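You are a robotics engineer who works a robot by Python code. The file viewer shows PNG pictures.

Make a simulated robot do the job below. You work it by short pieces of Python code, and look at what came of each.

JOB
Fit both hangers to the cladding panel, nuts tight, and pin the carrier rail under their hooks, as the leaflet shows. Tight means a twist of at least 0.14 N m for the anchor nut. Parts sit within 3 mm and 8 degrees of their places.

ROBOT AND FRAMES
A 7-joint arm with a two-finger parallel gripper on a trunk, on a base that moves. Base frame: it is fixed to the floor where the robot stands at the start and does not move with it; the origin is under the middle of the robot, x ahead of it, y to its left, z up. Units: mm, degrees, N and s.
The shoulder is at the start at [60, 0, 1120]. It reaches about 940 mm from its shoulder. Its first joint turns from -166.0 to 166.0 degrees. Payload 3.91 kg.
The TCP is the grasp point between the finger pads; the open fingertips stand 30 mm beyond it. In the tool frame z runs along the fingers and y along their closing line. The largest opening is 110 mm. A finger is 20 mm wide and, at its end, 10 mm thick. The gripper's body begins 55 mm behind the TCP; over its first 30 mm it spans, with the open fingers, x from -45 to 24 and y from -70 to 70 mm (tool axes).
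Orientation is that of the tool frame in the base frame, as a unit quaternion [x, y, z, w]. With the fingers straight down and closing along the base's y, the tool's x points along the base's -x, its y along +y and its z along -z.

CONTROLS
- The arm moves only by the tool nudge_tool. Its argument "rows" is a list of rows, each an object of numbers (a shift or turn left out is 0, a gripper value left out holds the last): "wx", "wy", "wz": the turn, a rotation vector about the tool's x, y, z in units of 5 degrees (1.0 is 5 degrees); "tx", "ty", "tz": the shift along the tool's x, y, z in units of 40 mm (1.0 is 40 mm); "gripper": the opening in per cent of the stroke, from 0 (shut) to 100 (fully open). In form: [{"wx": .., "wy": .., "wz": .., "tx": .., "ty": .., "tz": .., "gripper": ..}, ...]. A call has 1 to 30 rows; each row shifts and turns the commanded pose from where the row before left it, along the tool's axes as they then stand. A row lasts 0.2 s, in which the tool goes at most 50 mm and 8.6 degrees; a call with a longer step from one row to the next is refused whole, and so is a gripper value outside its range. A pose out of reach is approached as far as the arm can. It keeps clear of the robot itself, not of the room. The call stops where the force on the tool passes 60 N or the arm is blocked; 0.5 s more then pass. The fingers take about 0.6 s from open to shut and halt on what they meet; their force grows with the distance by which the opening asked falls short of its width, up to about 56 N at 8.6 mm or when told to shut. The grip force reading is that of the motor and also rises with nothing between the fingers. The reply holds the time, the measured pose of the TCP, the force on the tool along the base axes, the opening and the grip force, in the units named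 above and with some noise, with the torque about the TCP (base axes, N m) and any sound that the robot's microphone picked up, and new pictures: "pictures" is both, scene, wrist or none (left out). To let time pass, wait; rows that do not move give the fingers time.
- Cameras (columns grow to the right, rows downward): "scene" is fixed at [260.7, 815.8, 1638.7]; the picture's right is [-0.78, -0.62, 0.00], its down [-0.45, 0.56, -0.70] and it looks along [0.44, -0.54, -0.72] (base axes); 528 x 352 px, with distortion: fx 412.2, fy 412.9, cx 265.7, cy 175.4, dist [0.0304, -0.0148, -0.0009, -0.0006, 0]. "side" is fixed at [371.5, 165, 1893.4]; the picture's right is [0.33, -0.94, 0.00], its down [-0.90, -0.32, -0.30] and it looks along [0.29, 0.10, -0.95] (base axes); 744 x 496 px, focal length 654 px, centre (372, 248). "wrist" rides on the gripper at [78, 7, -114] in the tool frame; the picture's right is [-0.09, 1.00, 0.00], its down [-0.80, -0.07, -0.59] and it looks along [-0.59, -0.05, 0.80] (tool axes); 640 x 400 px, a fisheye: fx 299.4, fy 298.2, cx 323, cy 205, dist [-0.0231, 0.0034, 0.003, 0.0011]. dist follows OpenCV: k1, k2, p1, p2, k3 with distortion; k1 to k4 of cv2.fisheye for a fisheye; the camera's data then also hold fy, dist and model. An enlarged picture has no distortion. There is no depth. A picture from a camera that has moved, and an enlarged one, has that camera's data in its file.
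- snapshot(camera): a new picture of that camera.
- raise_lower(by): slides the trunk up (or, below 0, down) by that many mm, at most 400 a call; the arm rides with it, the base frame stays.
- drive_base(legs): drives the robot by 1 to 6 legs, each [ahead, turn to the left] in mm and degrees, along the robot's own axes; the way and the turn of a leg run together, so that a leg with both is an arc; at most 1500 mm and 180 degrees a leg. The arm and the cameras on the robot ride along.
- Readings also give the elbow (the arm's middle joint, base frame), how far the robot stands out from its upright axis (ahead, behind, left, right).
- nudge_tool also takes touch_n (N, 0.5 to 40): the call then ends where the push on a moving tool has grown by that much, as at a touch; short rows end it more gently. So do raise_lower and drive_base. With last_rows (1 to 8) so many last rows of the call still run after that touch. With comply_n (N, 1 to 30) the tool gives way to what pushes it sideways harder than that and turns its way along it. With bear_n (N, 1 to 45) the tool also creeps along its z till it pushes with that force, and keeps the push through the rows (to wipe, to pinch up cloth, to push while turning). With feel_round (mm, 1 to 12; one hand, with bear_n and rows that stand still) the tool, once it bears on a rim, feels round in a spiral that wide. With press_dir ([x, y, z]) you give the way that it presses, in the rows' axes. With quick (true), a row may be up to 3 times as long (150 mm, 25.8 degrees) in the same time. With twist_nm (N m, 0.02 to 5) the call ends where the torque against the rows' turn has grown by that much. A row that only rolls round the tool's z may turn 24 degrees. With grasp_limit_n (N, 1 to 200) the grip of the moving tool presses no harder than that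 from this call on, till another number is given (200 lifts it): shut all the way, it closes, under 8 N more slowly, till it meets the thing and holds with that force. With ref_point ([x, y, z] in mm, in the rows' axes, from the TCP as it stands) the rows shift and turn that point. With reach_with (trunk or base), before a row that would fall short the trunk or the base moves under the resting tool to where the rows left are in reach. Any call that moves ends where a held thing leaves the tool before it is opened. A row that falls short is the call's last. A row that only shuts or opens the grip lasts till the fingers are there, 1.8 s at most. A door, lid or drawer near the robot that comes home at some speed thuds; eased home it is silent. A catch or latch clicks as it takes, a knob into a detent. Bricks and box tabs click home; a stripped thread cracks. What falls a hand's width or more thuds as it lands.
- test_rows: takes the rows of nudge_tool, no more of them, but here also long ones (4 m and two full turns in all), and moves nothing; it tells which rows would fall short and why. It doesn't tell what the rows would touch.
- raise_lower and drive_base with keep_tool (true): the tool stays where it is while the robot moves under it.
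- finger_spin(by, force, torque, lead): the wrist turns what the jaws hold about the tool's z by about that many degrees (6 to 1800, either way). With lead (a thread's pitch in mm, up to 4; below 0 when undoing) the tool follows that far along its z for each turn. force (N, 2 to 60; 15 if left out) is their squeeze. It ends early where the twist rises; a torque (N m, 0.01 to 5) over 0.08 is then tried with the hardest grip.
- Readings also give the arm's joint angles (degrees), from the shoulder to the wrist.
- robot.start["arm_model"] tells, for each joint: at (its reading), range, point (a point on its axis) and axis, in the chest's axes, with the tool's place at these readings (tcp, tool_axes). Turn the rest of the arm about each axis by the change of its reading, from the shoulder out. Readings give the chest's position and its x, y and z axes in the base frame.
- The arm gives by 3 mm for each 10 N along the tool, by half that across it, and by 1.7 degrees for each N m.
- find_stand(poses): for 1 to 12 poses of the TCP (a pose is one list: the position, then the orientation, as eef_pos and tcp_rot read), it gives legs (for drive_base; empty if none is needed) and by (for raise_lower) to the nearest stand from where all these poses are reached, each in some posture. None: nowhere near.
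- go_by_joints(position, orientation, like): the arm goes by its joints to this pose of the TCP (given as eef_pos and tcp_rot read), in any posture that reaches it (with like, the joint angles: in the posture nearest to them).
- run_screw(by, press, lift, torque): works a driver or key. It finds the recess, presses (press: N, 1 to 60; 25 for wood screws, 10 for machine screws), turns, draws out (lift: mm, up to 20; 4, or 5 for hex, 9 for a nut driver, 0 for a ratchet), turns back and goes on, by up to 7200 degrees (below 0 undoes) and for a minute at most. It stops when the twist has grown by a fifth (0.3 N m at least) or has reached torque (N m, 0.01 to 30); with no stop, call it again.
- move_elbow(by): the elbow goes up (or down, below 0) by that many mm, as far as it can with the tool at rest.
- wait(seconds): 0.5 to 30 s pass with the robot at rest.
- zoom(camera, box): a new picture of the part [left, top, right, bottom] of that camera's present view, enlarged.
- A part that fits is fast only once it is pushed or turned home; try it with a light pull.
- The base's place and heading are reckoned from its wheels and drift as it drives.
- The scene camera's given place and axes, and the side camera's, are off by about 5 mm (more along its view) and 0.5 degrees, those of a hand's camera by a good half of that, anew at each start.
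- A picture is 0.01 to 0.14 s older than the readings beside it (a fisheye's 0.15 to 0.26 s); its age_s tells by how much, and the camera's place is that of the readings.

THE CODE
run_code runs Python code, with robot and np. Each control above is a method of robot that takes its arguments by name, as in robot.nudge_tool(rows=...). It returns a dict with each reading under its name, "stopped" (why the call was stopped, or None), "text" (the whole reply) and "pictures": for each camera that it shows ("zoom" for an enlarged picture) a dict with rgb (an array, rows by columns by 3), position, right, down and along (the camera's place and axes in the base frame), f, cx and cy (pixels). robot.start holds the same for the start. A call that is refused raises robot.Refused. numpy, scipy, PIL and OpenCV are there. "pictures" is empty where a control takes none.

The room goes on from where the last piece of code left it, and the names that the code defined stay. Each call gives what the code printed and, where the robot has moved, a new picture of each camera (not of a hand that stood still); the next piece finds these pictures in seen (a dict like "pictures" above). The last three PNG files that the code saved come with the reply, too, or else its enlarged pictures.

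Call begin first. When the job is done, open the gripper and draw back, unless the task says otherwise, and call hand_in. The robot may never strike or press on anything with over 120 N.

Request:
begin()

```text
The code runs in /workdir/runs/start0.
time: 0.0
eef_pos: [450.3, -160.1, 1155.8]
tcp_rot: [0.0, 1.0, 0.0, 0.001]
wrist_force: [0.0, 0.1, -0.4]
wrist_torque: [-0.02, 0.02, -0.03]
grip_width: 110.1
finger_force: 0.1
joint angles: [6.1, 8.9, -18.0, 109.2, 3.1, 62.3, -25.3]
elbow: [152.2, -24.0, 1491.5]
trunk travel left (down, up): [-565.0, 45.0]
robot x, y, heading: [-1.4, 3.8, -0.1]
stands out: [504.0, 250.0, 258.0, 258.0]
chest position: [0.2, 0.1, 1120.1]
chest axes: [[1.0, 0.0, 0.0], [0.0, 1.0, 0.0], [0.0, 0.0, 1.0]]
at 0 s; pictures: scene, wrist, side
```

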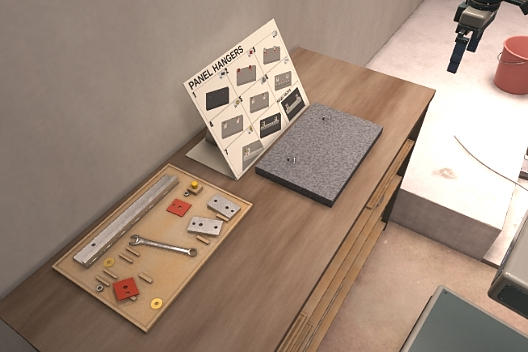

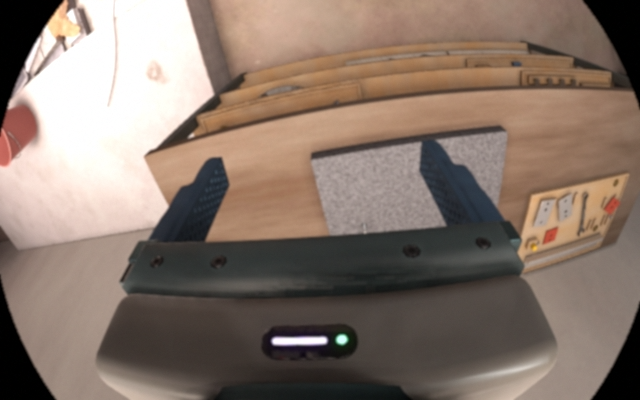

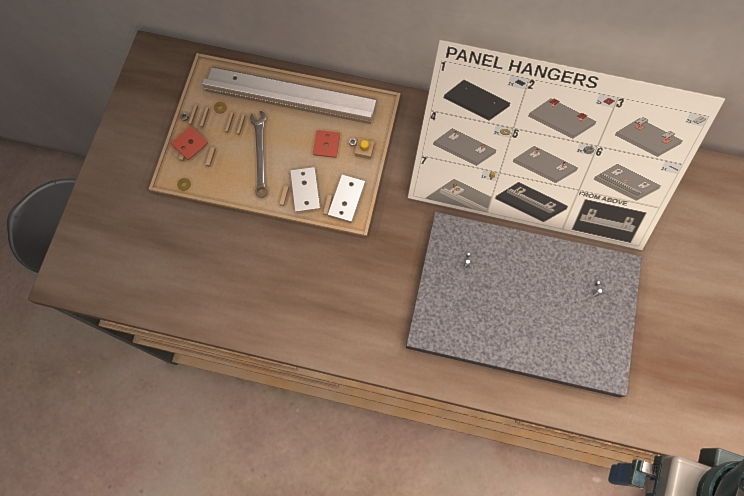

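```python
import numpy as np, cv2, json
from PIL import Image
print(robot.start.keys())
print(robot.start['arm_model'])
for k,v in robot.start['pictures'].items():
    print(k,{a:(b if a!='rgb' else b.shape) for a,b in v.items()})
r=robot.zoom(camera='side',box=[400,30,730,260])
print(r.keys()); 
z=r['pictures']['zoom']; print({a:(b if a!='rgb' else b.shape) for a,b in z.items()})
Image.fromarray(z['rgb']).save('a.png')
r=robot.zoom(camera='side',box=[140,40,410,240])
Image.fromarray(r['pictures']['zoom']['rgb']).save('b.png')
r=robot.zoom(camera='side',box=[395,200,655,400])
Image.fromarray(r['pictures']['zoom']['rgb']).save('c.png')
```

```text
dict_keys(['stopped', 'text', 'time', 'eef_pos', 'tcp_rot', 'wrist_force', 'wrist_torque', 'grip_width', 'finger_force', 'joint angles', 'elbow', 'trunk travel left (down, up)', 'robot x, y, heading', 'stands out', 'chest position', 'chest axes', 'pictures', 'arm_model'])
{'at': [6.06, 8.94, -17.96, 109.23, 3.11, 62.29, -25.26], 'range': [[-164.0, 164.0], [-84.0, 118.0], [-147.0, 147.0], [2.0, 147.0], [-164.0, 164.0], [-115.0, 115.0], [-172.0, 172.0]], 'point': [[60.0, 0.0, -159.9], [60.0, 0.0, 0.1], [77.6, -1.9, 112.7], [152.8, -21.6, 369.9], [259.2, -69.6, 351.2], [449.8, -159.4, 240.5], [449.8, -159.4, 170.5]], 'axis': [[0.0, 0.0, -1.0], [0.1055, 0.9944, 0.0], [0.1546, -0.0164, 0.9878], [0.4032, 0.9138, -0.0479], [0.8007, -0.3777, -0.465], [0.4267, 0.9044, 0.0001], [0.0, 0.0002, -1.0]], 'slides': [False, False, False, False, False, False, False], 'tcp': [449.8, -159.4, 35.5], 'tool_axes': [[-1.0, 0.0, 0.0], [0.0, 1.0, 0.0002], [0.0, 0.0002, -1.0]]}
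scene {'position': array([ 260.7,  815.8, 1638.7]), 'right': array([-0.7809, -0.6246,  0.    ]), 'down': array([-0.4475,  0.5595, -0.6976]), 'along': array([ 0.4357, -0.5448, -0.7165]), 'f': 412.2, 'cx': 265.7, 'cy': 175.4, 'fy': 412.9, 'dist': array([ 0.0304, -0.0148, -0.0009, -0.0006,  0.    ]), 'model': 'radial', 'age_s': 0.089, 'rgb': (352, 528, 3)}
wrist {'position': array([ 371.9, -152.2, 1268.7]), 'right': array([0.0888, 0.996 , 0.0012]), 'down': array([ 0.8016, -0.0722,  0.5935]), 'along': array([ 0.5912, -0.0517, -0.8049]), 'f': 299.4, 'cx': 323.0, 'cy': 205.0, 'fy': 298.2, 'dist': array([-0.0231,  0.0034,  0.003 ,  0.0011]), 'model': 'fisheye', 'age_s': 0.239, 'rgb': (400, 640, 3)}
side {'position': array([ 371.5,  165. , 1893.4]), 'right': array([ 0.3347, -0.9423,  0.    ]), 'down': array([-0.8975, -0.3187, -0.3048]), 'along': array([ 0.2872,  0.102 , -0.9524]), 'f': 654.0, 'cx': 372.0, 'cy': 248.0, 'age_s': 0.088, 'rgb': (496, 744, 3)}
dict_keys(['stopped', 'text', '2.16 times; it has an f, cx and cy of its own', 'pictures'])
{'position': array([ 371.5,  165. , 1893.4]), 'right': array([ 0.3347, -0.9423,  0.    ]), 'down': array([-0.8975, -0.3187, -0.3048]), 'along': array([ 0.2872,  0.102 , -0.9524]), 'f': 1410.4, 'cx': -44.2, 'cy': 470.1, 'age_s': 0.088, 'rgb': (496, 744, 3)}
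at 0 s; pictures: a.png, b.png, c.png
```

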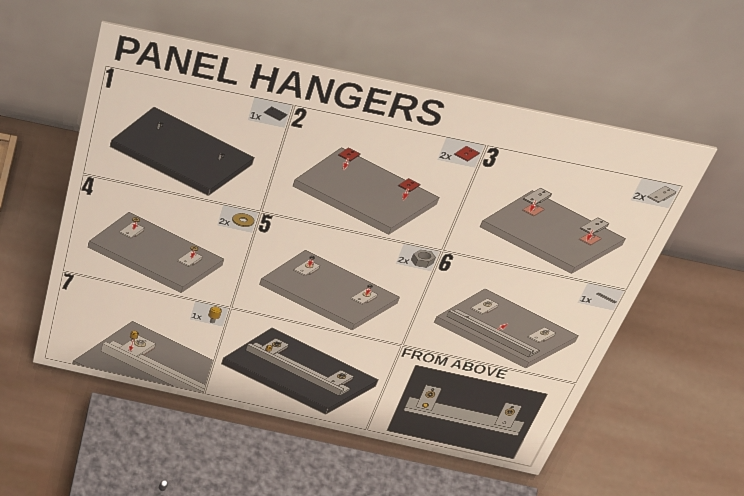

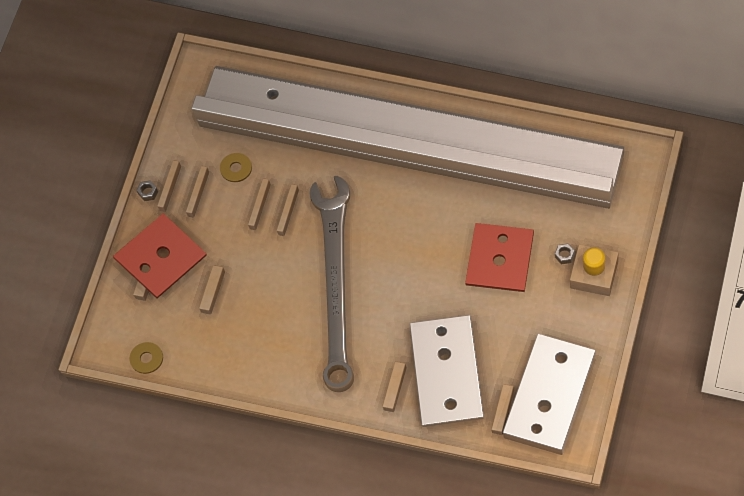

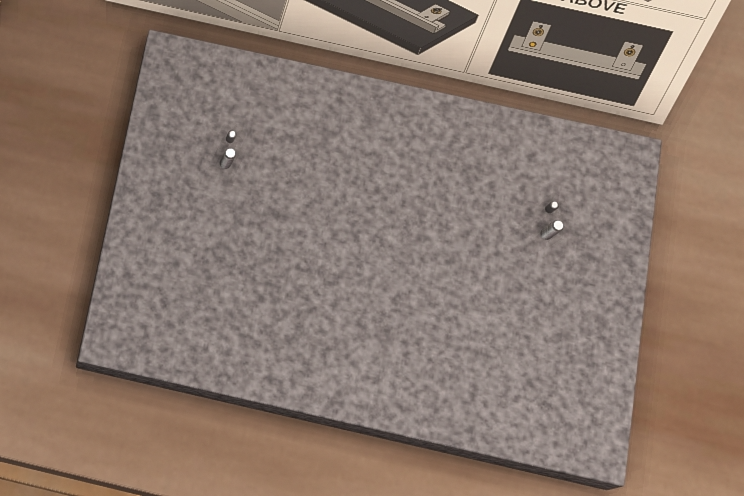

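```python
def zs(cam,box,name=None):
    r=robot.zoom(camera=cam,box=[int(b) for b in box]); z=r['pictures']['zoom']
    if name: Image.fromarray(z['rgb']).save(name)
    return z
zs('side',[515,80,625,150],'a.png')
zs('side',[600,100,720,180],'b.png')
zs('side',[560,180,665,250],'c.png')
```

```text
at 0 s; pictures: a.png, b.png, c.png
```

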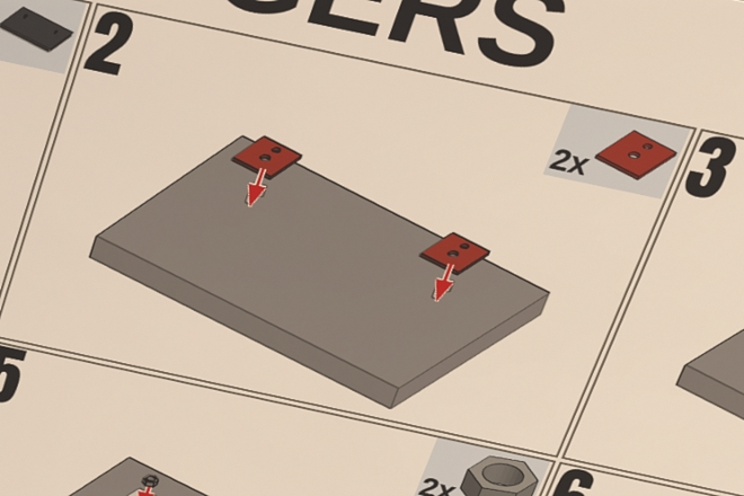

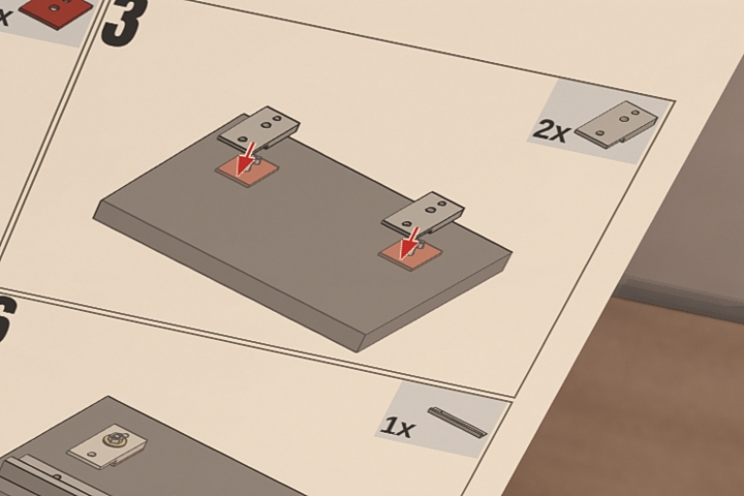

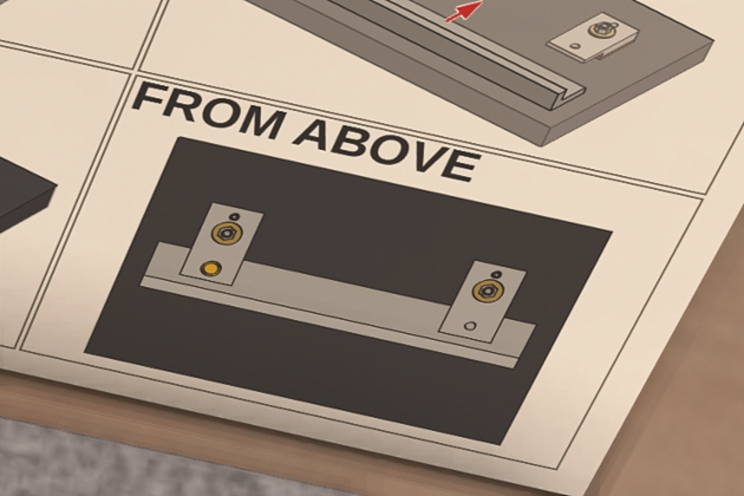

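```python
zs('side',[410,150,520,220],'a.png')
zs('side',[485,165,580,230],'b.png')
zs('side',[575,140,690,210],'c.png')
```

```text
at 0 s; pictures: a.png, b.png, c.png
```

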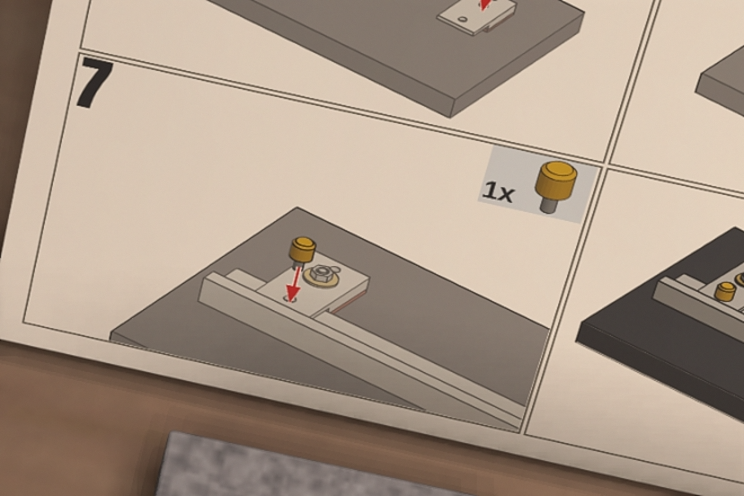

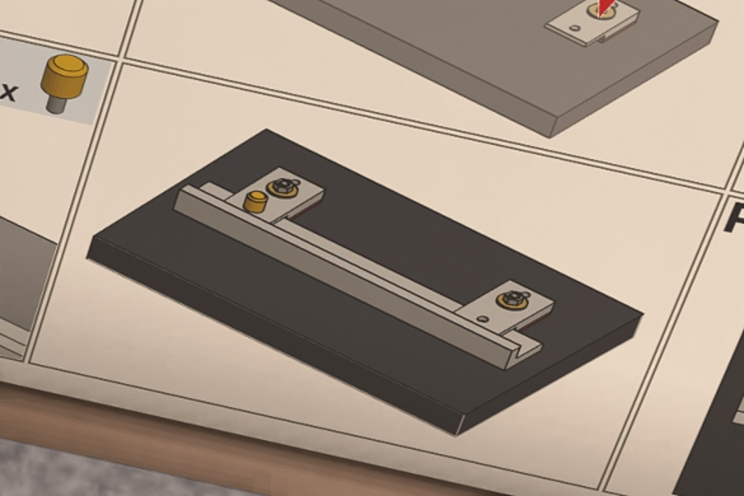

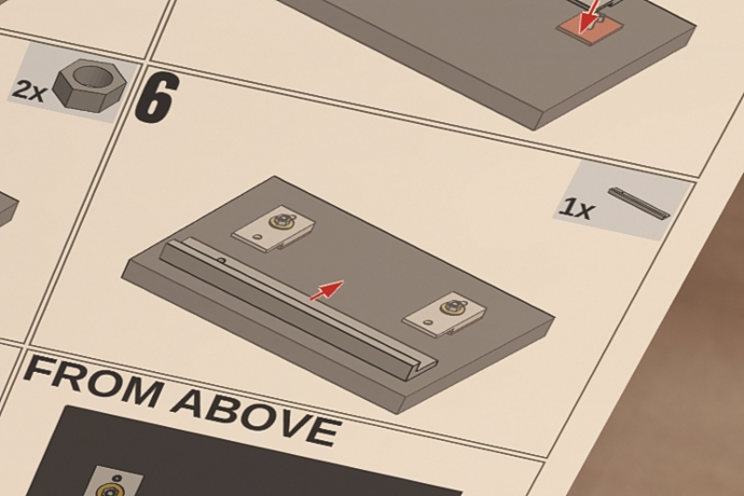

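```python
zs('side',[275,120,385,230],'a.png')
zs('side',[160,90,270,200],'b.png')
zs('side',[190,55,390,135],'c.png')
```

```text
at 0 s; pictures: a.png, b.png, c.png
```

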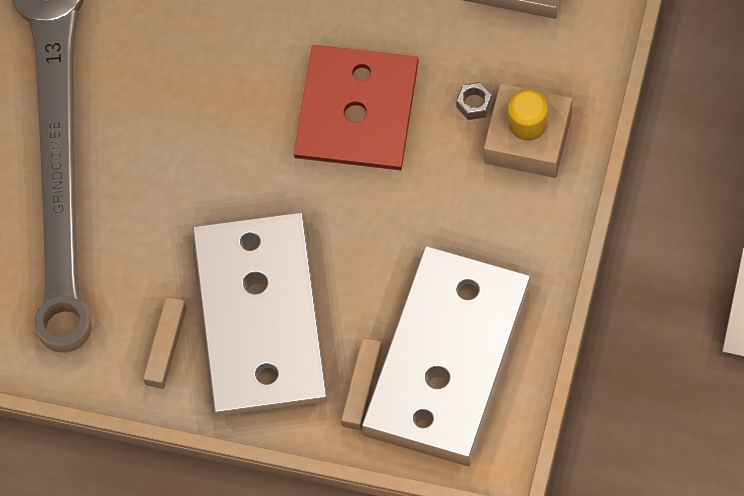

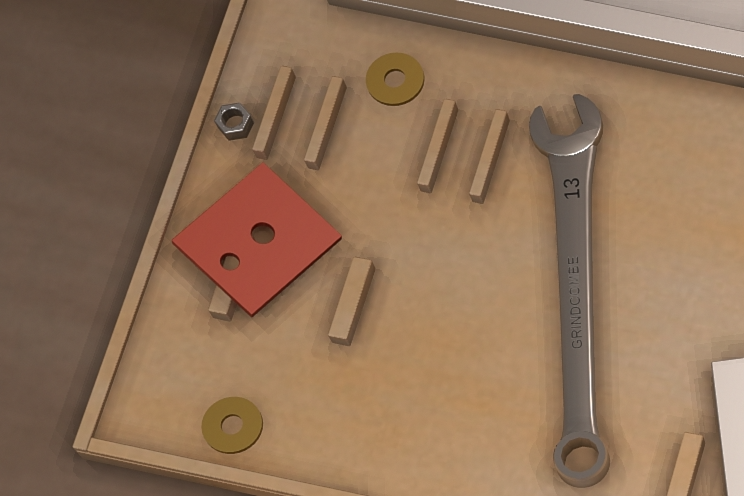

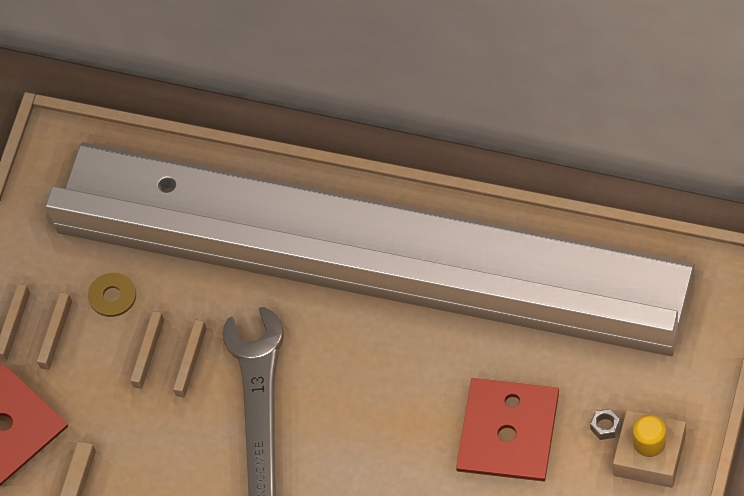

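```python
zs('scene',[155,170,255,255],'a.png')
zs('scene',[70,230,180,320],'b.png')
zs('scene',[255,100,385,205],'c.png')
```

```text
at 0 s; pictures: a.png, b.png, c.png
```

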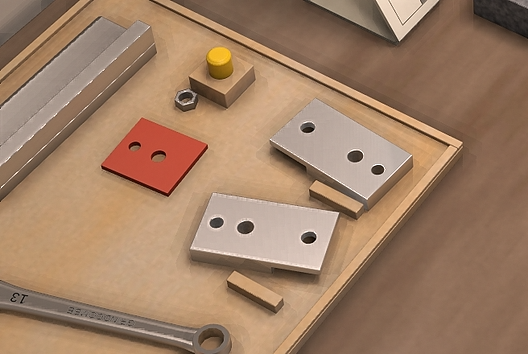

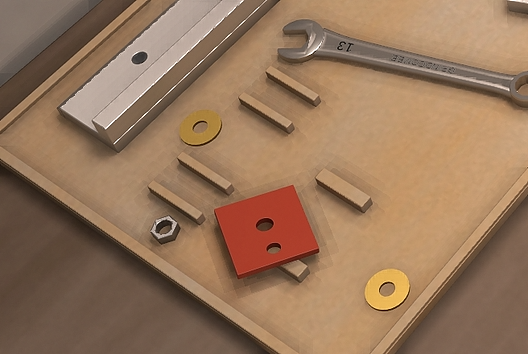

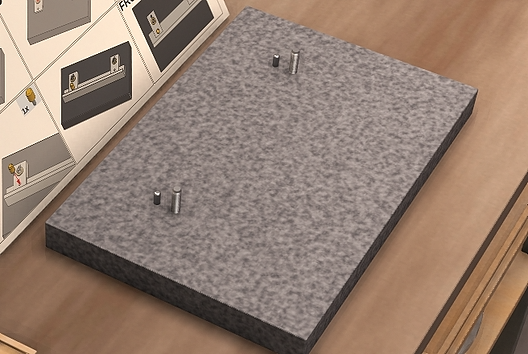

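```python
from scipy.spatial.transform import Rotation as Rot
np.set_printoptions(precision=2,suppress=True,linewidth=150)
def ray(p,u,v):
    f=p['f']; fy=p.get('fy',f)
    x=(u-p['cx'])/f; y=(v-p['cy'])/fy
    m=p.get('model')
    if m=='radial':
        x,y=cv2.undistortPoints(np.array([[[u,v]]],float),np.array([[f,0,p['cx']],[0,fy,p['cy']],[0,0,1]]),np.array(p['dist'],float))[0,0]
        d=np.array([x,y,1.])
    elif m=='fisheye':
        td=np.hypot(x,y); k=p['dist']; t=td
        for i in range(20):
            t=td/(1+k[0]*t**2+k[1]*t**4+k[2]*t**6+k[3]*t**8)
        d=np.array([x/td*np.sin(t),y/td*np.sin(t),np.cos(t)]) if td>1e-9 else np.array([0,0,1.])
    else: d=np.array([x,y,1.])
    D=d[0]*p['right']+d[1]*p['down']+d[2]*p['along']
    return np.array(p['position'],float),D/np.linalg.norm(D)
def proj(p,X):
    X=np.array(X,float)-p['position']
    x,y,z=X@p['right'],X@p['down'],X@p['along']
    f=p['f']; fy=p.get('fy',f); m=p.get('model')
    if m=='fisheye':
        r=np.hypot(x,y); t=np.arctan2(r,z); k=p['dist']; td=t*(1+k[0]*t**2+k[1]*t**4+k[2]*t**6+k[3]*t**8)
        return np.array([p['cx']+f*td*x/r,p['cy']+fy*td*y/r])
    x/=z;y/=z
    if m=='radial':
        k1,k2,p1,p2,k3=p['dist']; r2=x*x+y*y; s=1+k1*r2+k2*r2*r2+k3*r2**3
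        x,y=x*s+2*p1*x*y+p2*(r2+2*x*x),y*s+p1*(r2+2*y*y)+2*p2*x*y
    return np.array([p['cx']+f*x,p['cy']+fy*y])
def onz(p,u,v,z):
    o,d=ray(p,u,v); return o+d*(z-o[2])/d[2]
def tri(*obs):
    A=np.zeros((3,3));b=np.zeros(3);rs=[]
    for p,u,v in obs:
        o,d=ray(p,u,v); M=np.eye(3)-np.outer(d,d); A+=M;b+=M@o; rs.append((o,M))
    X=np.linalg.solve(A,b)
    return X,[round(float(np.linalg.norm(M@(X-o))),2) for o,M in rs]
sA=zs('side',[275,120,385,230]); sB=zs('side',[160,90,270,200]); sC=zs('side',[190,55,390,135]); sP=zs('side',[395,200,655,400])
cA=zs('scene',[155,170,255,255]); cB=zs('scene',[70,230,180,320]); cP=zs('scene',[255,100,385,205])
L={'padA big':((sA,355,112),(cA,158,156)),'padA small':((sA,361,72),(cA,135,146)),
'nutA':((sA,474,99),(cA,186,97)),'pin top':((sA,528,105),(cA,220,55)),
'h1 big':((sA,255,283),(cA,245,228)),'h1 small':((sA,250,241),(cA,216,223)),'h1 pin':((sA,266,374),(cA,310,238)),
'h2 big':((sA,437,377),(cA,355,156)),'h2 small':((sA,423,418),(cA,377,170)),'h2 pin':((sA,467,289),(cA,308,128)),
'padB big':((sB,262,233),(cB,264,225)),'padB small':((sB,229,261),(cB,274,248)),
'padB c1':((sB,264,162),(cB,215,207)),'padB c2':((sB,342,237),(cB,295,185)),'padB c3':((sB,252,315),(cB,319,249)),'padB c4':((sB,172,241),(cB,237,274)),
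'nutB':((sB,233,119),(cB,165,227)),'w1':((sB,395,78),(cB,200,127)),'w2':((sB,232,424),(cB,387,289)),
'rail hole':((sC,167,184),(cB,139,58)),
'studL':((sP,230,153),(cP,177,189)),'dowL':((sP,232,134),(cP,157,192)),'studR':((sP,558,225),(cP,295,52)),'dowR':((sP,554,205),(cP,276,56)),
'pan1':((sP,150,31),(cP,46,224)),'pan2':((sP,661,141),(cP,247,7)),'pan3':((sP,624,485),(cP,478,88)),'pan4':((sP,78,361),(cP,307,341)),
}
for k,v in L.items(): print(k,*tri(*v))
```

```text
padA big [852.8  423.81 825.38] [2.49, 2.49]
padA small [869.58 427.54 826.12] [2.16, 2.16]
nutA [873.24 380.43 827.33] [2.46, 2.46]
pin top [866.35 354.67 849.86] [1.52, 1.52]
h1 big [767.84 432.83 831.86] [2.6, 2.6]
h1 small [783.57 441.06 832.29] [2.49, 2.49]
h1 pin [733.21 414.62 832.32] [2.26, 2.26]
h2 big [754.64 352.09 831.78] [2.53, 2.53]
h2 small [737.29 351.44 830.98] [2.59, 2.59]
h2 pin [792.75 353.72 831.87] [2.17, 2.17]
padB big [773.21 653.32 834.52] [2.64, 2.64]
padB small [756.44 659.19 837.2 ] [2.46, 2.46]
padB c1 [800.74 663.91 838.14] [2.53, 2.53]
padB c2 [784.63 625.45 827.42] [2.28, 2.28]
padB c3 [740.07 643.31 831.91] [2.64, 2.64]
padB c4 [755.46 681.81 842.74] [3.08, 3.08]
nutB [817.12 687.19 830.82] [2.4, 2.4]
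w1 [858.51 635.1  825.83] [2.39, 2.39]
w2 [697.03 634.27 825.13] [2.83, 2.83]
rail hole [920.49 630.35 833.87] [2.05, 2.05]
studL [714.64 119.82 863.48] [2.2, 2.2]
dowL [732.26 122.01 851.19] [2.52, 2.52]
studR [740.19 -97.46 860.06] [1.77, 1.77]
dowR [756.99 -94.48 848.99] [2.15, 2.15]
pan1 [789.52 197.09 836.94] [2.12, 2.12]
pan2 [ 829.36 -155.72  836.81] [1.65, 1.65]
pan3 [ 595.72 -182.83  837.49] [1.95, 1.95]
pan4 [554.78 170.67 836.87] [2.35, 2.35]
at 0 s; pictures: 021_zoom.png, 022_zoom.png, 023_zoom.png
```

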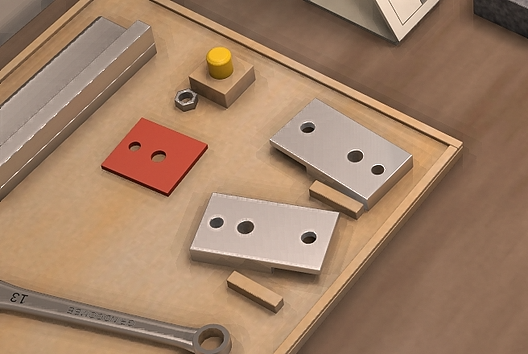

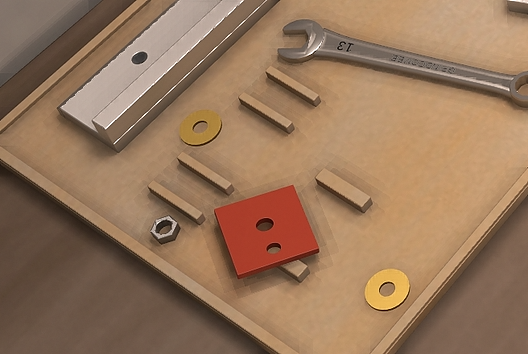

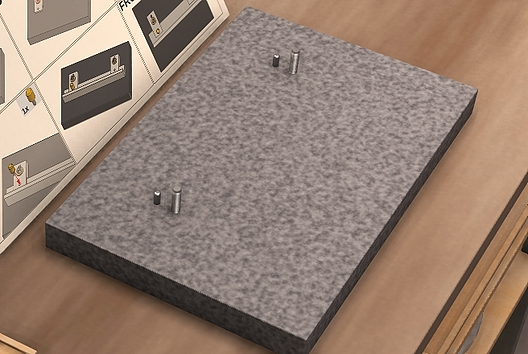

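```python
S0=robot.start['pictures']
for uv in [(30,301),(138,31),(400,402),(640,457)]:
    print(uv,onz(S0['side'],*uv,812))
for uv in [(435,90),(296,47),(272,350),(0,318)]:
    print(uv,onz(S0['scene'],*uv,812))
a=zs('scene',[264,100,528,352],'a.png')
b=zs('side',[0,166,500,496],'b.png')
c=zs('wrist',[120,80,520,330],'c.png')
print({k:v for k,v in c.items() if k!='rgb'})
```

```text
(30, 301) [415.15 794.67 812.  ]
(138, 31) [962.51 857.21 812.  ]
(400, 402) [466.73 150.86 812.  ]
(640, 457) [ 513.18 -232.61  812.  ]
(435, 90) [ 561.6  -503.93  812.  ]
(296, 47) [1115.04 -446.38  812.  ]
(272, 350) [453.15 555.06 812.  ]
(0, 318) [935.92 853.94 812.  ]
{'position': array([ 371.9, -152.2, 1268.7]), 'right': array([0.09, 1.  , 0.  ]), 'down': array([ 0.8 , -0.07,  0.59]), 'along': array([ 0.59, -0.05, -0.8 ]), 'f': 368.0, 'cx': 326.8, 'cy': 319.8, 'age_s': 0.239}
at 0 s; pictures: a.png, b.png, c.png
```

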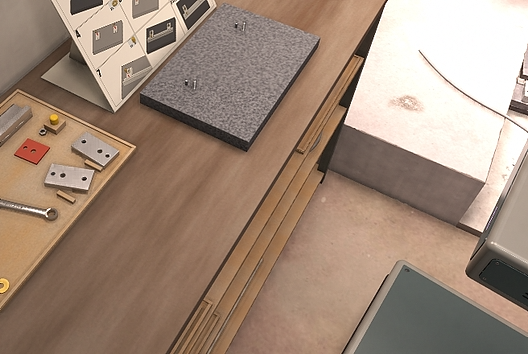

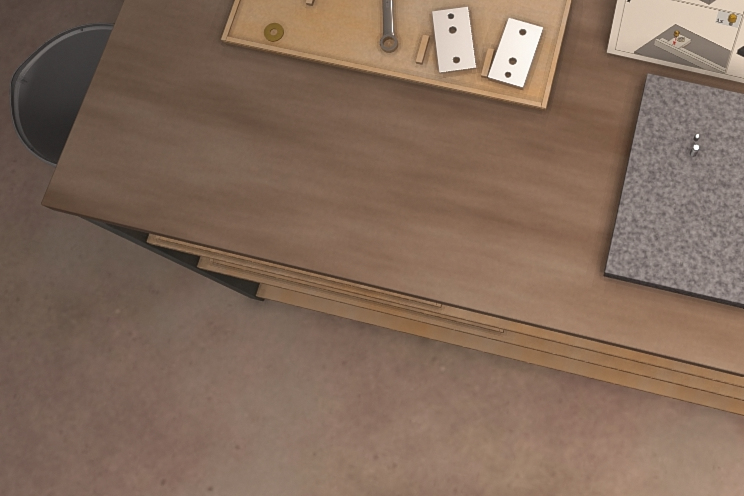

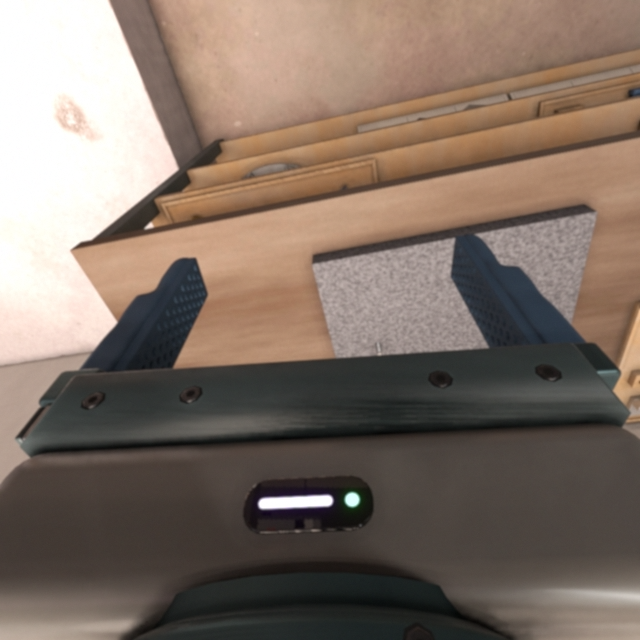

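```python
for uv in [(388,221),(480,258),(500,268)]:
    print('slab',onz(S0['scene'],*uv,0))
for uv in [(173,363),(400,417),(610,467)]:
    print('bench foot',onz(S0['side'],*uv,0), onz(S0['side'],*uv,100))
for z in (200,300,400): print('base corner',onz(S0['scene'],443,286,z))
def Rdown(yaw):  # yaw 0: closing along base y, camera on robot's side
    return Rot.from_euler('z',yaw,degrees=True)*Rot.from_quat([0,1,0,0])
q=list(Rdown(6.5).as_quat())
P=[[817,687,855],[858,635,855],[912,520,870],[740,-97,865],[715,120,865],[697,634,855],[873,380,855]]
print(robot.find_stand(poses=[p+q for p in P])['text'])
```

```text
slab [ 581.15 -563.91    0.  ]
slab [ 152.15 -632.85    0.  ]
slab [  64.34 -635.98    0.  ]
bench foot [423.33 791.15   0.  ] [420.6  758.08 100.  ]
bench foot [499.31 126.99   0.  ] [492.56 129.   100.  ]
bench foot [ 566.26 -459.22    0.  ] [ 555.97 -426.25  100.  ]
base corner [ 232.55 -240.97  200.  ]
base corner [ 234.5  -167.52  300.  ]
base corner [236.46 -94.07 400.  ]
legs: None
by: None
at 0 s; pictures: scene, wrist, side
```

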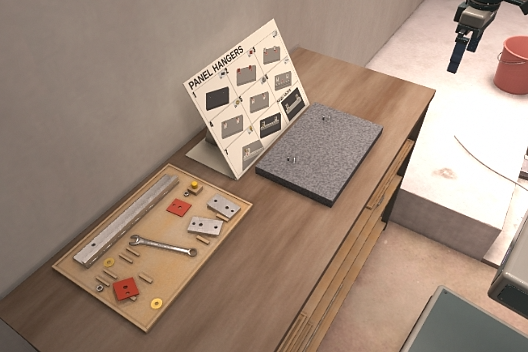

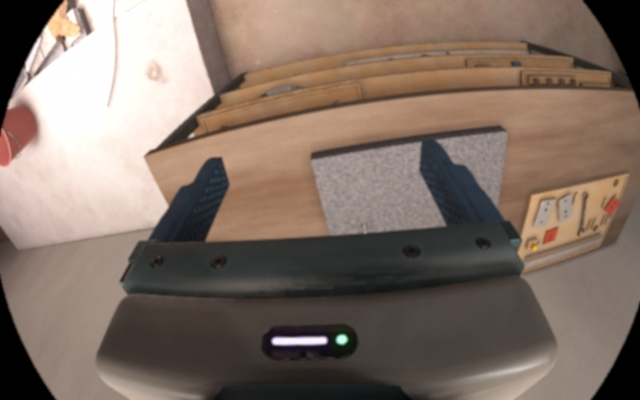

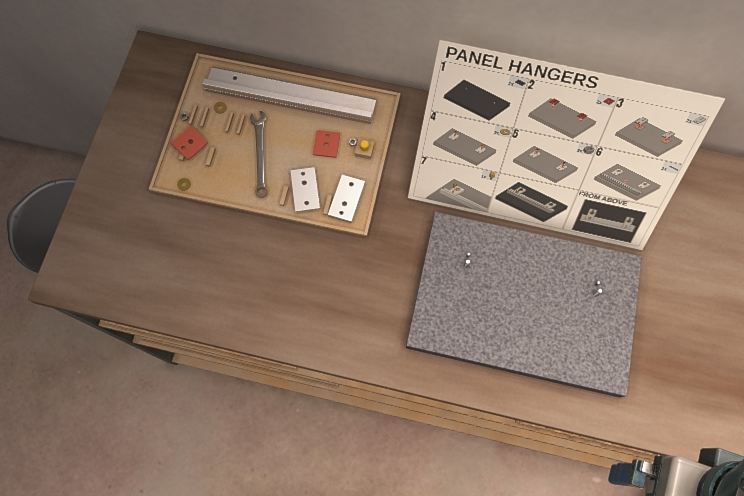

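```python
def sim_legs(legs,p=(0,0,0)):
    x,y,h=p
    for a,t in legs:
        if abs(t)<1e-6: x+=a*np.cos(np.radians(h)); y+=a*np.sin(np.radians(h))
        else:
            R=a/np.radians(t); x+=R*(np.sin(np.radians(h+t))-np.sin(np.radians(h))); y+=-R*(np.cos(np.radians(h+t))-np.cos(np.radians(h))); h+=t
    return round(x),round(y),round(h,1)
for idx in [[0,1,2],[0,1,2,4],[3,4],[3,4,6],[0,3],[2,3],[1,3],[2]]:
    r=robot.find_stand(poses=[P[i]+q for i in idx])
    print(idx,r['legs'],r['by'], sim_legs(r['legs']) if r['legs'] is not None else None)
```

```text
[0, 1, 2] None None None
[0, 1, 2, 4] None None None
[3, 4] [[150.0, 0.0]] 0.0 (150, 0, 0)
[3, 4, 6] [[0.0, 56.3], [270.4, 0.0], [0.0, -56.3]] 0.0 (150, 225, 0.0)
[0, 3] None None None
[2, 3] None None None
[1, 3] None None None
[2] None None None
at 0 s; pictures: scene, wrist, side
```

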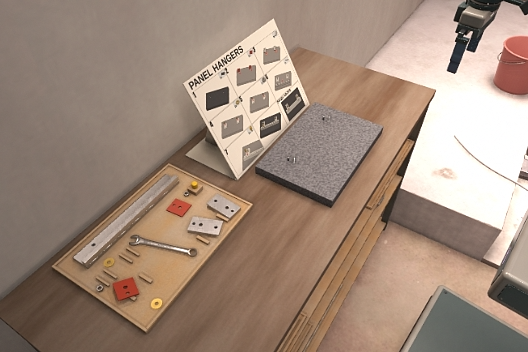

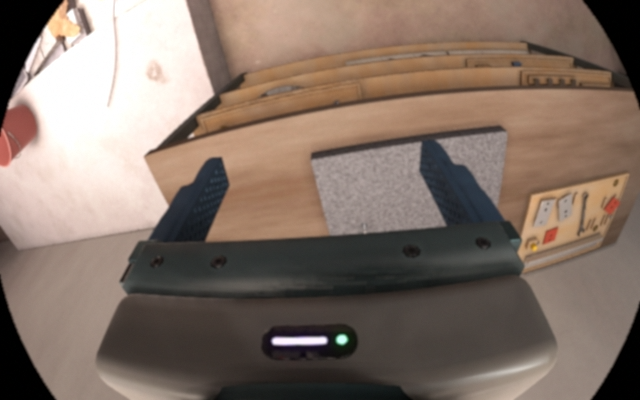

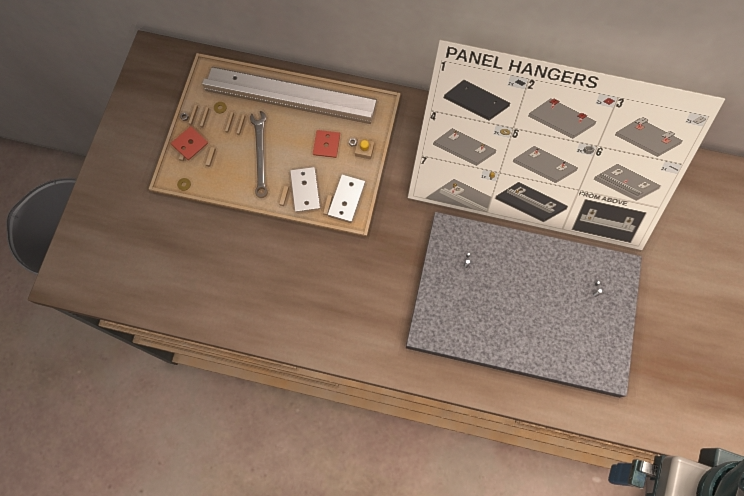

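```python
r=robot.drive_base(legs=[[0,82]])
print(r['text'])
```

```text
time: 3.8
eef_pos: [252.5, 404.9, 1155.9]
tcp_rot: [-0.626, 0.78, 0.0, 0.0]
wrist_force: [0.3, 0.2, 0.3]
wrist_torque: [0.02, 0.02, 0.01]
grip_width: 110.1
finger_force: 0.1
joint angles: [6.0, 8.8, -17.9, 109.3, 3.0, 62.3, -25.2]
elbow: [54.0, 144.2, 1490.2]
trunk travel left (down, up): [-565.0, 45.0]
robot x, y, heading: [3.3, -0.5, 77.4]
stands out: [504.0, 258.0, 258.0, 258.0]
chest position: [0.3, 0.0, 1120.1]
chest axes: [[0.2157, 0.9765, 0.0001], [-0.9765, 0.2157, 0.0001], [0.0, -0.0001, 1.0]]
at 4 s; pictures: scene, wrist, side
```

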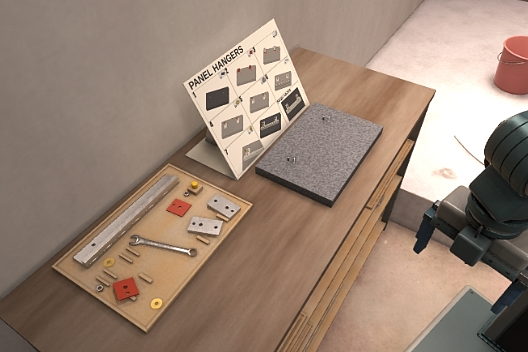

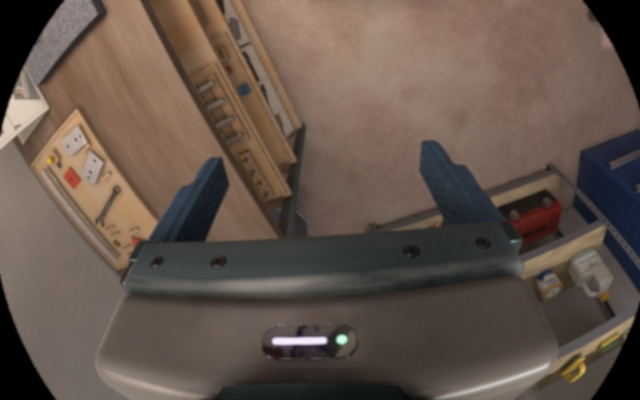

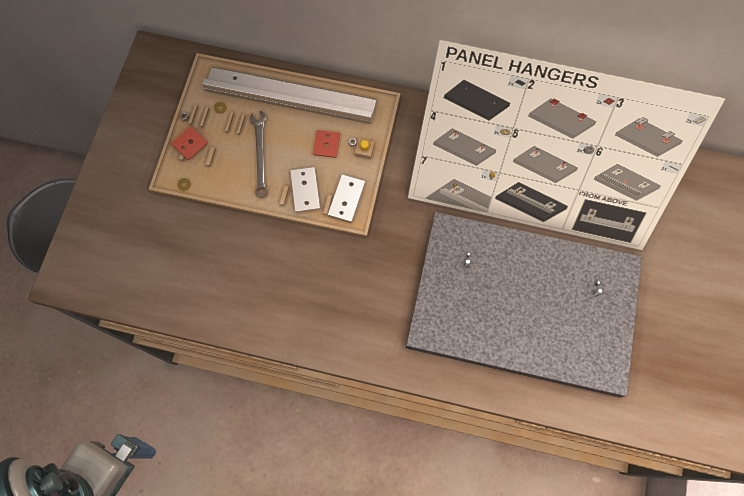

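```python
w=seen['wrist']
print(onz(w,372,230,0),onz(w,550,168,0),onz(w,580,152,0),onz(w,302,126,0))
r=robot.drive_base(legs=[[322,0]])
print(r['robot x, y, heading'],r['stopped'])
h=r['robot x, y, heading'][2]
r=robot.drive_base(legs=[[0,(6.5-h)*1.04]])
print(r['text'])
```

```text
[ 300.29 1476.52    0.  ] [-876.94 1369.28    0.  ] [-1141.65  1311.78     0.  ] [468.83 771.32   0.  ]
[70.5, 315.1, 77.1] None
time: 9.8
eef_pos: [531.9, 201.1, 1156.2]
tcp_rot: [-0.05, 0.999, 0.0, 0.0]
wrist_force: [-0.4, -0.2, -0.5]
wrist_torque: [-0.02, 0.0, 0.01]
grip_width: 110.1
finger_force: 0.1
joint angles: [6.0, 8.8, -17.9, 109.4, 3.1, 62.3, -25.2]
elbow: [224.1, 309.2, 1488.7]
trunk travel left (down, up): [-565.0, 45.0]
robot x, y, heading: [72.0, 317.4, 5.7]
stands out: [504.0, 254.0, 258.0, 258.0]
chest position: [70.2, 315.2, 1120.3]
chest axes: [[0.9951, 0.099, 0.0], [-0.099, 0.9951, -0.0002], [0.0, 0.0002, 1.0]]
at 10 s; pictures: scene, wrist, side
```

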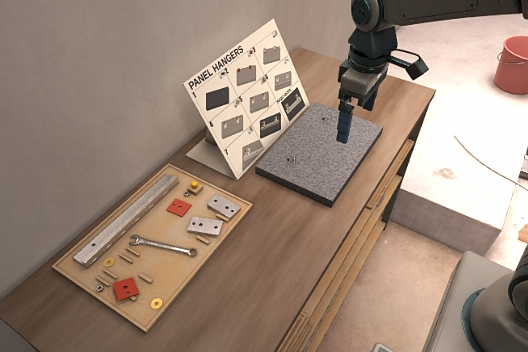

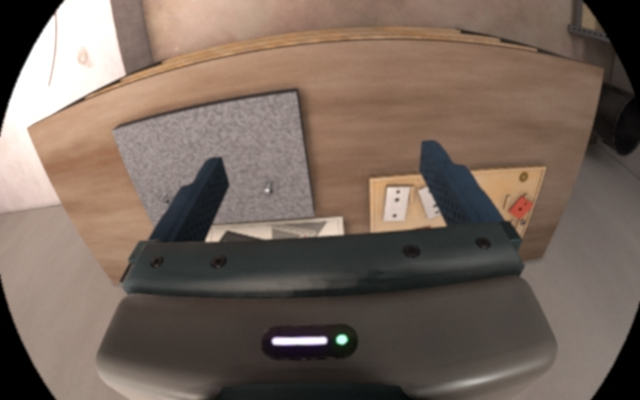

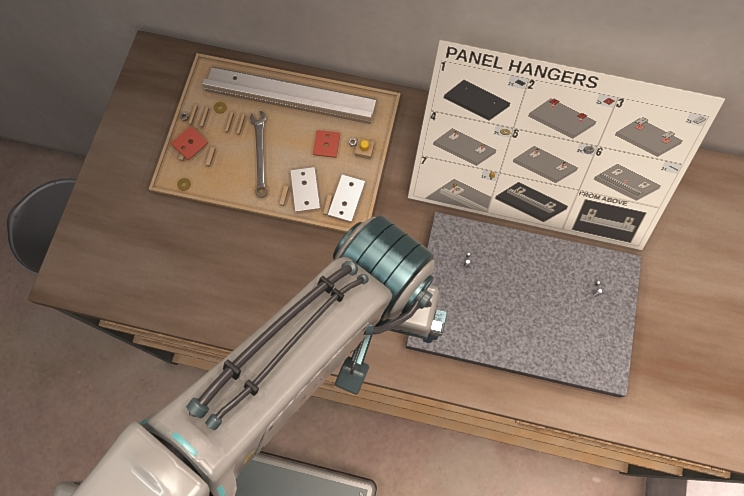

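```python
a=zs('side',[220,370,420,496],'a.png'); b=zs('scene',[330,200,528,352],'b.png')
s=seen['side']
for z in (150,200,250): print(z,onz(s,270,454,z),onz(s,368,479,z))
w=seen['wrist']
print(onz(w,297,91,837),onz(w,115,129,837),onz(w,268,186,860),onz(w,523,177,825), onz(w,340,40,812), onz(w,340,28,50))
```

```text
150 [292.18 412.07 150.  ] [319.11 157.1  150.  ]
200 [294.45 404.99 200.  ] [320.61 157.32 200.  ]
250 [296.73 397.9  250.  ] [322.12 157.55 250.  ]
[566.12 164.42 837.  ] [ 604.93 -175.68  837.  ] [718.69 113.66 860.  ] [706.96 613.   825.  ] [490.39 226.53 812.  ] [499.79 267.94  50.  ]
at 10 s; pictures: a.png, b.png
```

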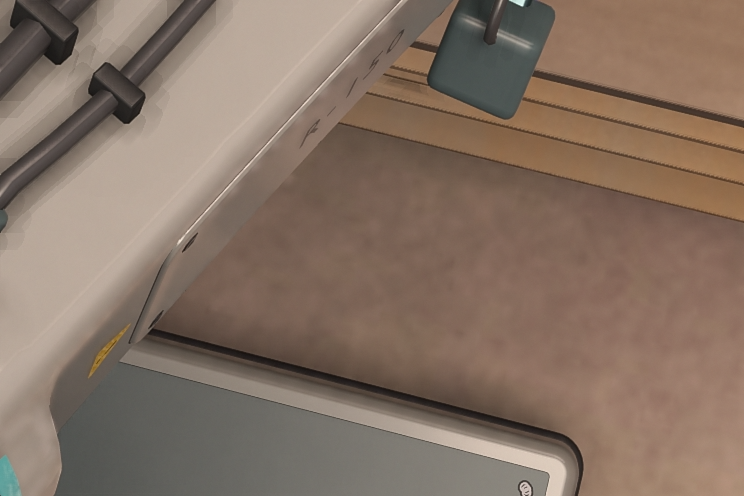

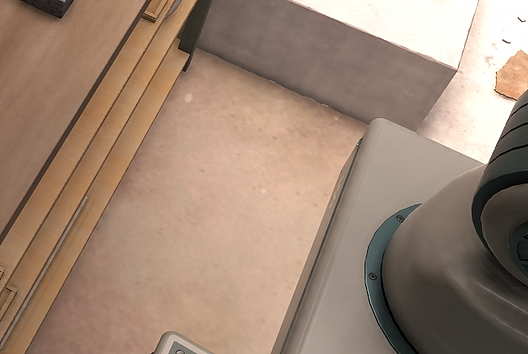

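```python
r=robot.drive_base(legs=[[122,0]])
print(r['text'])
```

```text
time: 11.5
eef_pos: [654.2, 213.3, 1155.3]
tcp_rot: [-0.049, 0.999, 0.0, 0.0]
wrist_force: [0.6, -0.3, -0.6]
wrist_torque: [0.01, -0.02, 0.02]
grip_width: 110.1
finger_force: 0.2
joint angles: [6.0, 8.8, -17.9, 109.4, 3.1, 62.3, -25.2]
elbow: [343.4, 323.9, 1491.0]
trunk travel left (down, up): [-565.0, 45.0]
robot x, y, heading: [191.4, 325.5, 5.7]
stands out: [503.0, 253.0, 258.0, 258.0]
chest position: [191.5, 327.7, 1119.7]
chest axes: [[0.9952, 0.098, 0.0003], [-0.098, 0.9952, 0.0], [-0.0003, 0.0, 1.0]]
at 11 s; pictures: scene, wrist, side
```

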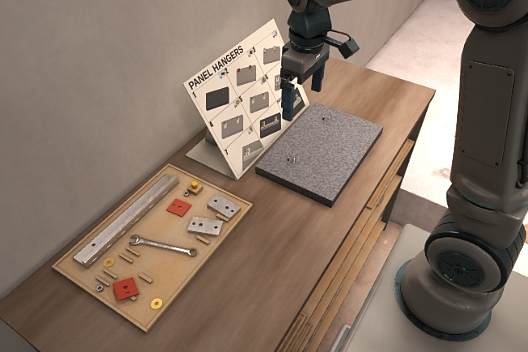

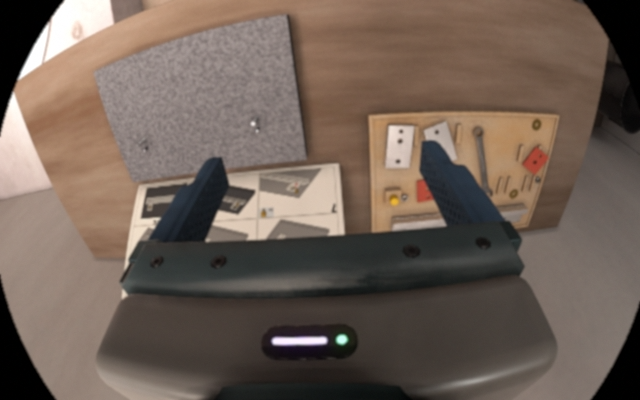

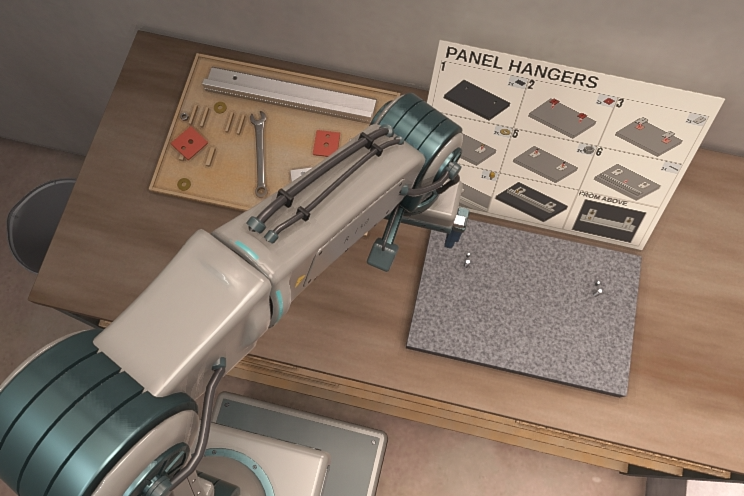

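```python
import time
ST={}
def upd(r):
    if 'eef_pos' in r:
        ST['p']=np.array(r['eef_pos'],float); ST['R']=Rot.from_quat(r['tcp_rot']); ST['r']=r
    return r
upd(r)
def mkrows(p1,R1,p0=None,R0=None,step=40,astep=7,n=None,grip=None):
    p0=ST['p'] if p0 is None else np.array(p0,float); R0=ST['R'] if R0 is None else R0
    p1=np.array(p1,float); rv=(R0.inv()*R1).as_rotvec()
    if n is None: n=int(max(1,np.ceil(np.linalg.norm(p1-p0)/step),np.ceil(np.degrees(np.linalg.norm(rv))/astep)))
    rows=[]
    for i in range(n):
        Ri=R0*Rot.from_rotvec(rv*i/n)
        t=Ri.inv().apply((p1-p0)/n)/40; w=np.degrees(rv/n)/5
        row=dict(wx=float(w[0]),wy=float(w[1]),wz=float(w[2]),tx=float(t[0]),ty=float(t[1]),tz=float(t[2]))
        if grip is not None: row['gripper']=float(grip/1.1)
        rows.append(row)
    return rows
for Pp in P+[[912,520,980],[740,-97,980],[817,687,980]]:
    t=robot.test_rows(rows=mkrows(Pp,Rdown(6.5),step=100,astep=20))
    print(Pp,t['text'])
for i in range(3):
    s=robot.snapshot(camera='wrist'); print(s['text'], s['pictures']['wrist']['position'], s['pictures']['wrist']['along']*100)
for i in range(4):
    s=upd(robot.wait(seconds=0.5)); print(s['eef_pos'],s['tcp_rot'],s['wrist_force'],s['wrist_torque'])
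```

```text
[817, 687, 855] every row is in reach
[858, 635, 855] every row is in reach
[912, 520, 870] every row is in reach
[740, -97, 865] every row is in reach
[715, 120, 865] every row is in reach
[697, 634, 855] every row is in reach
[873, 380, 855] every row is in reach
[912, 520, 980] every row is in reach
[740, -97, 980] every row is in reach
[817, 687, 980] every row is in reach
taken [ 576.   213.3 1268.1] [ 59.41   0.68 -80.44]
taken [ 576.   213.3 1268.1] [ 59.41   0.68 -80.44]
taken [ 576.   213.3 1268.1] [ 59.41   0.68 -80.44]
[654.7, 213.4, 1155.1] [-0.049, 0.999, 0.0, 0.0] [-0.9, -0.1, 0.3] [0.01, -0.01, -0.03]
[654.7, 213.4, 1155.1] [-0.049, 0.999, 0.0, 0.0] [-0.3, -0.1, 0.7] [-0.03, -0.03, 0.0]
[654.7, 213.4, 1155.1] [-0.049, 0.999, 0.0, 0.0] [-0.1, -0.1, 0.3] [0.0, 0.01, 0.0]
[654.7, 213.4, 1155.1] [-0.049, 0.999, 0.0, 0.0] [0.3, 0.2, 0.2] [-0.01, 0.0, 0.02]
at 14 s; pictures: scene, wrist, side
```

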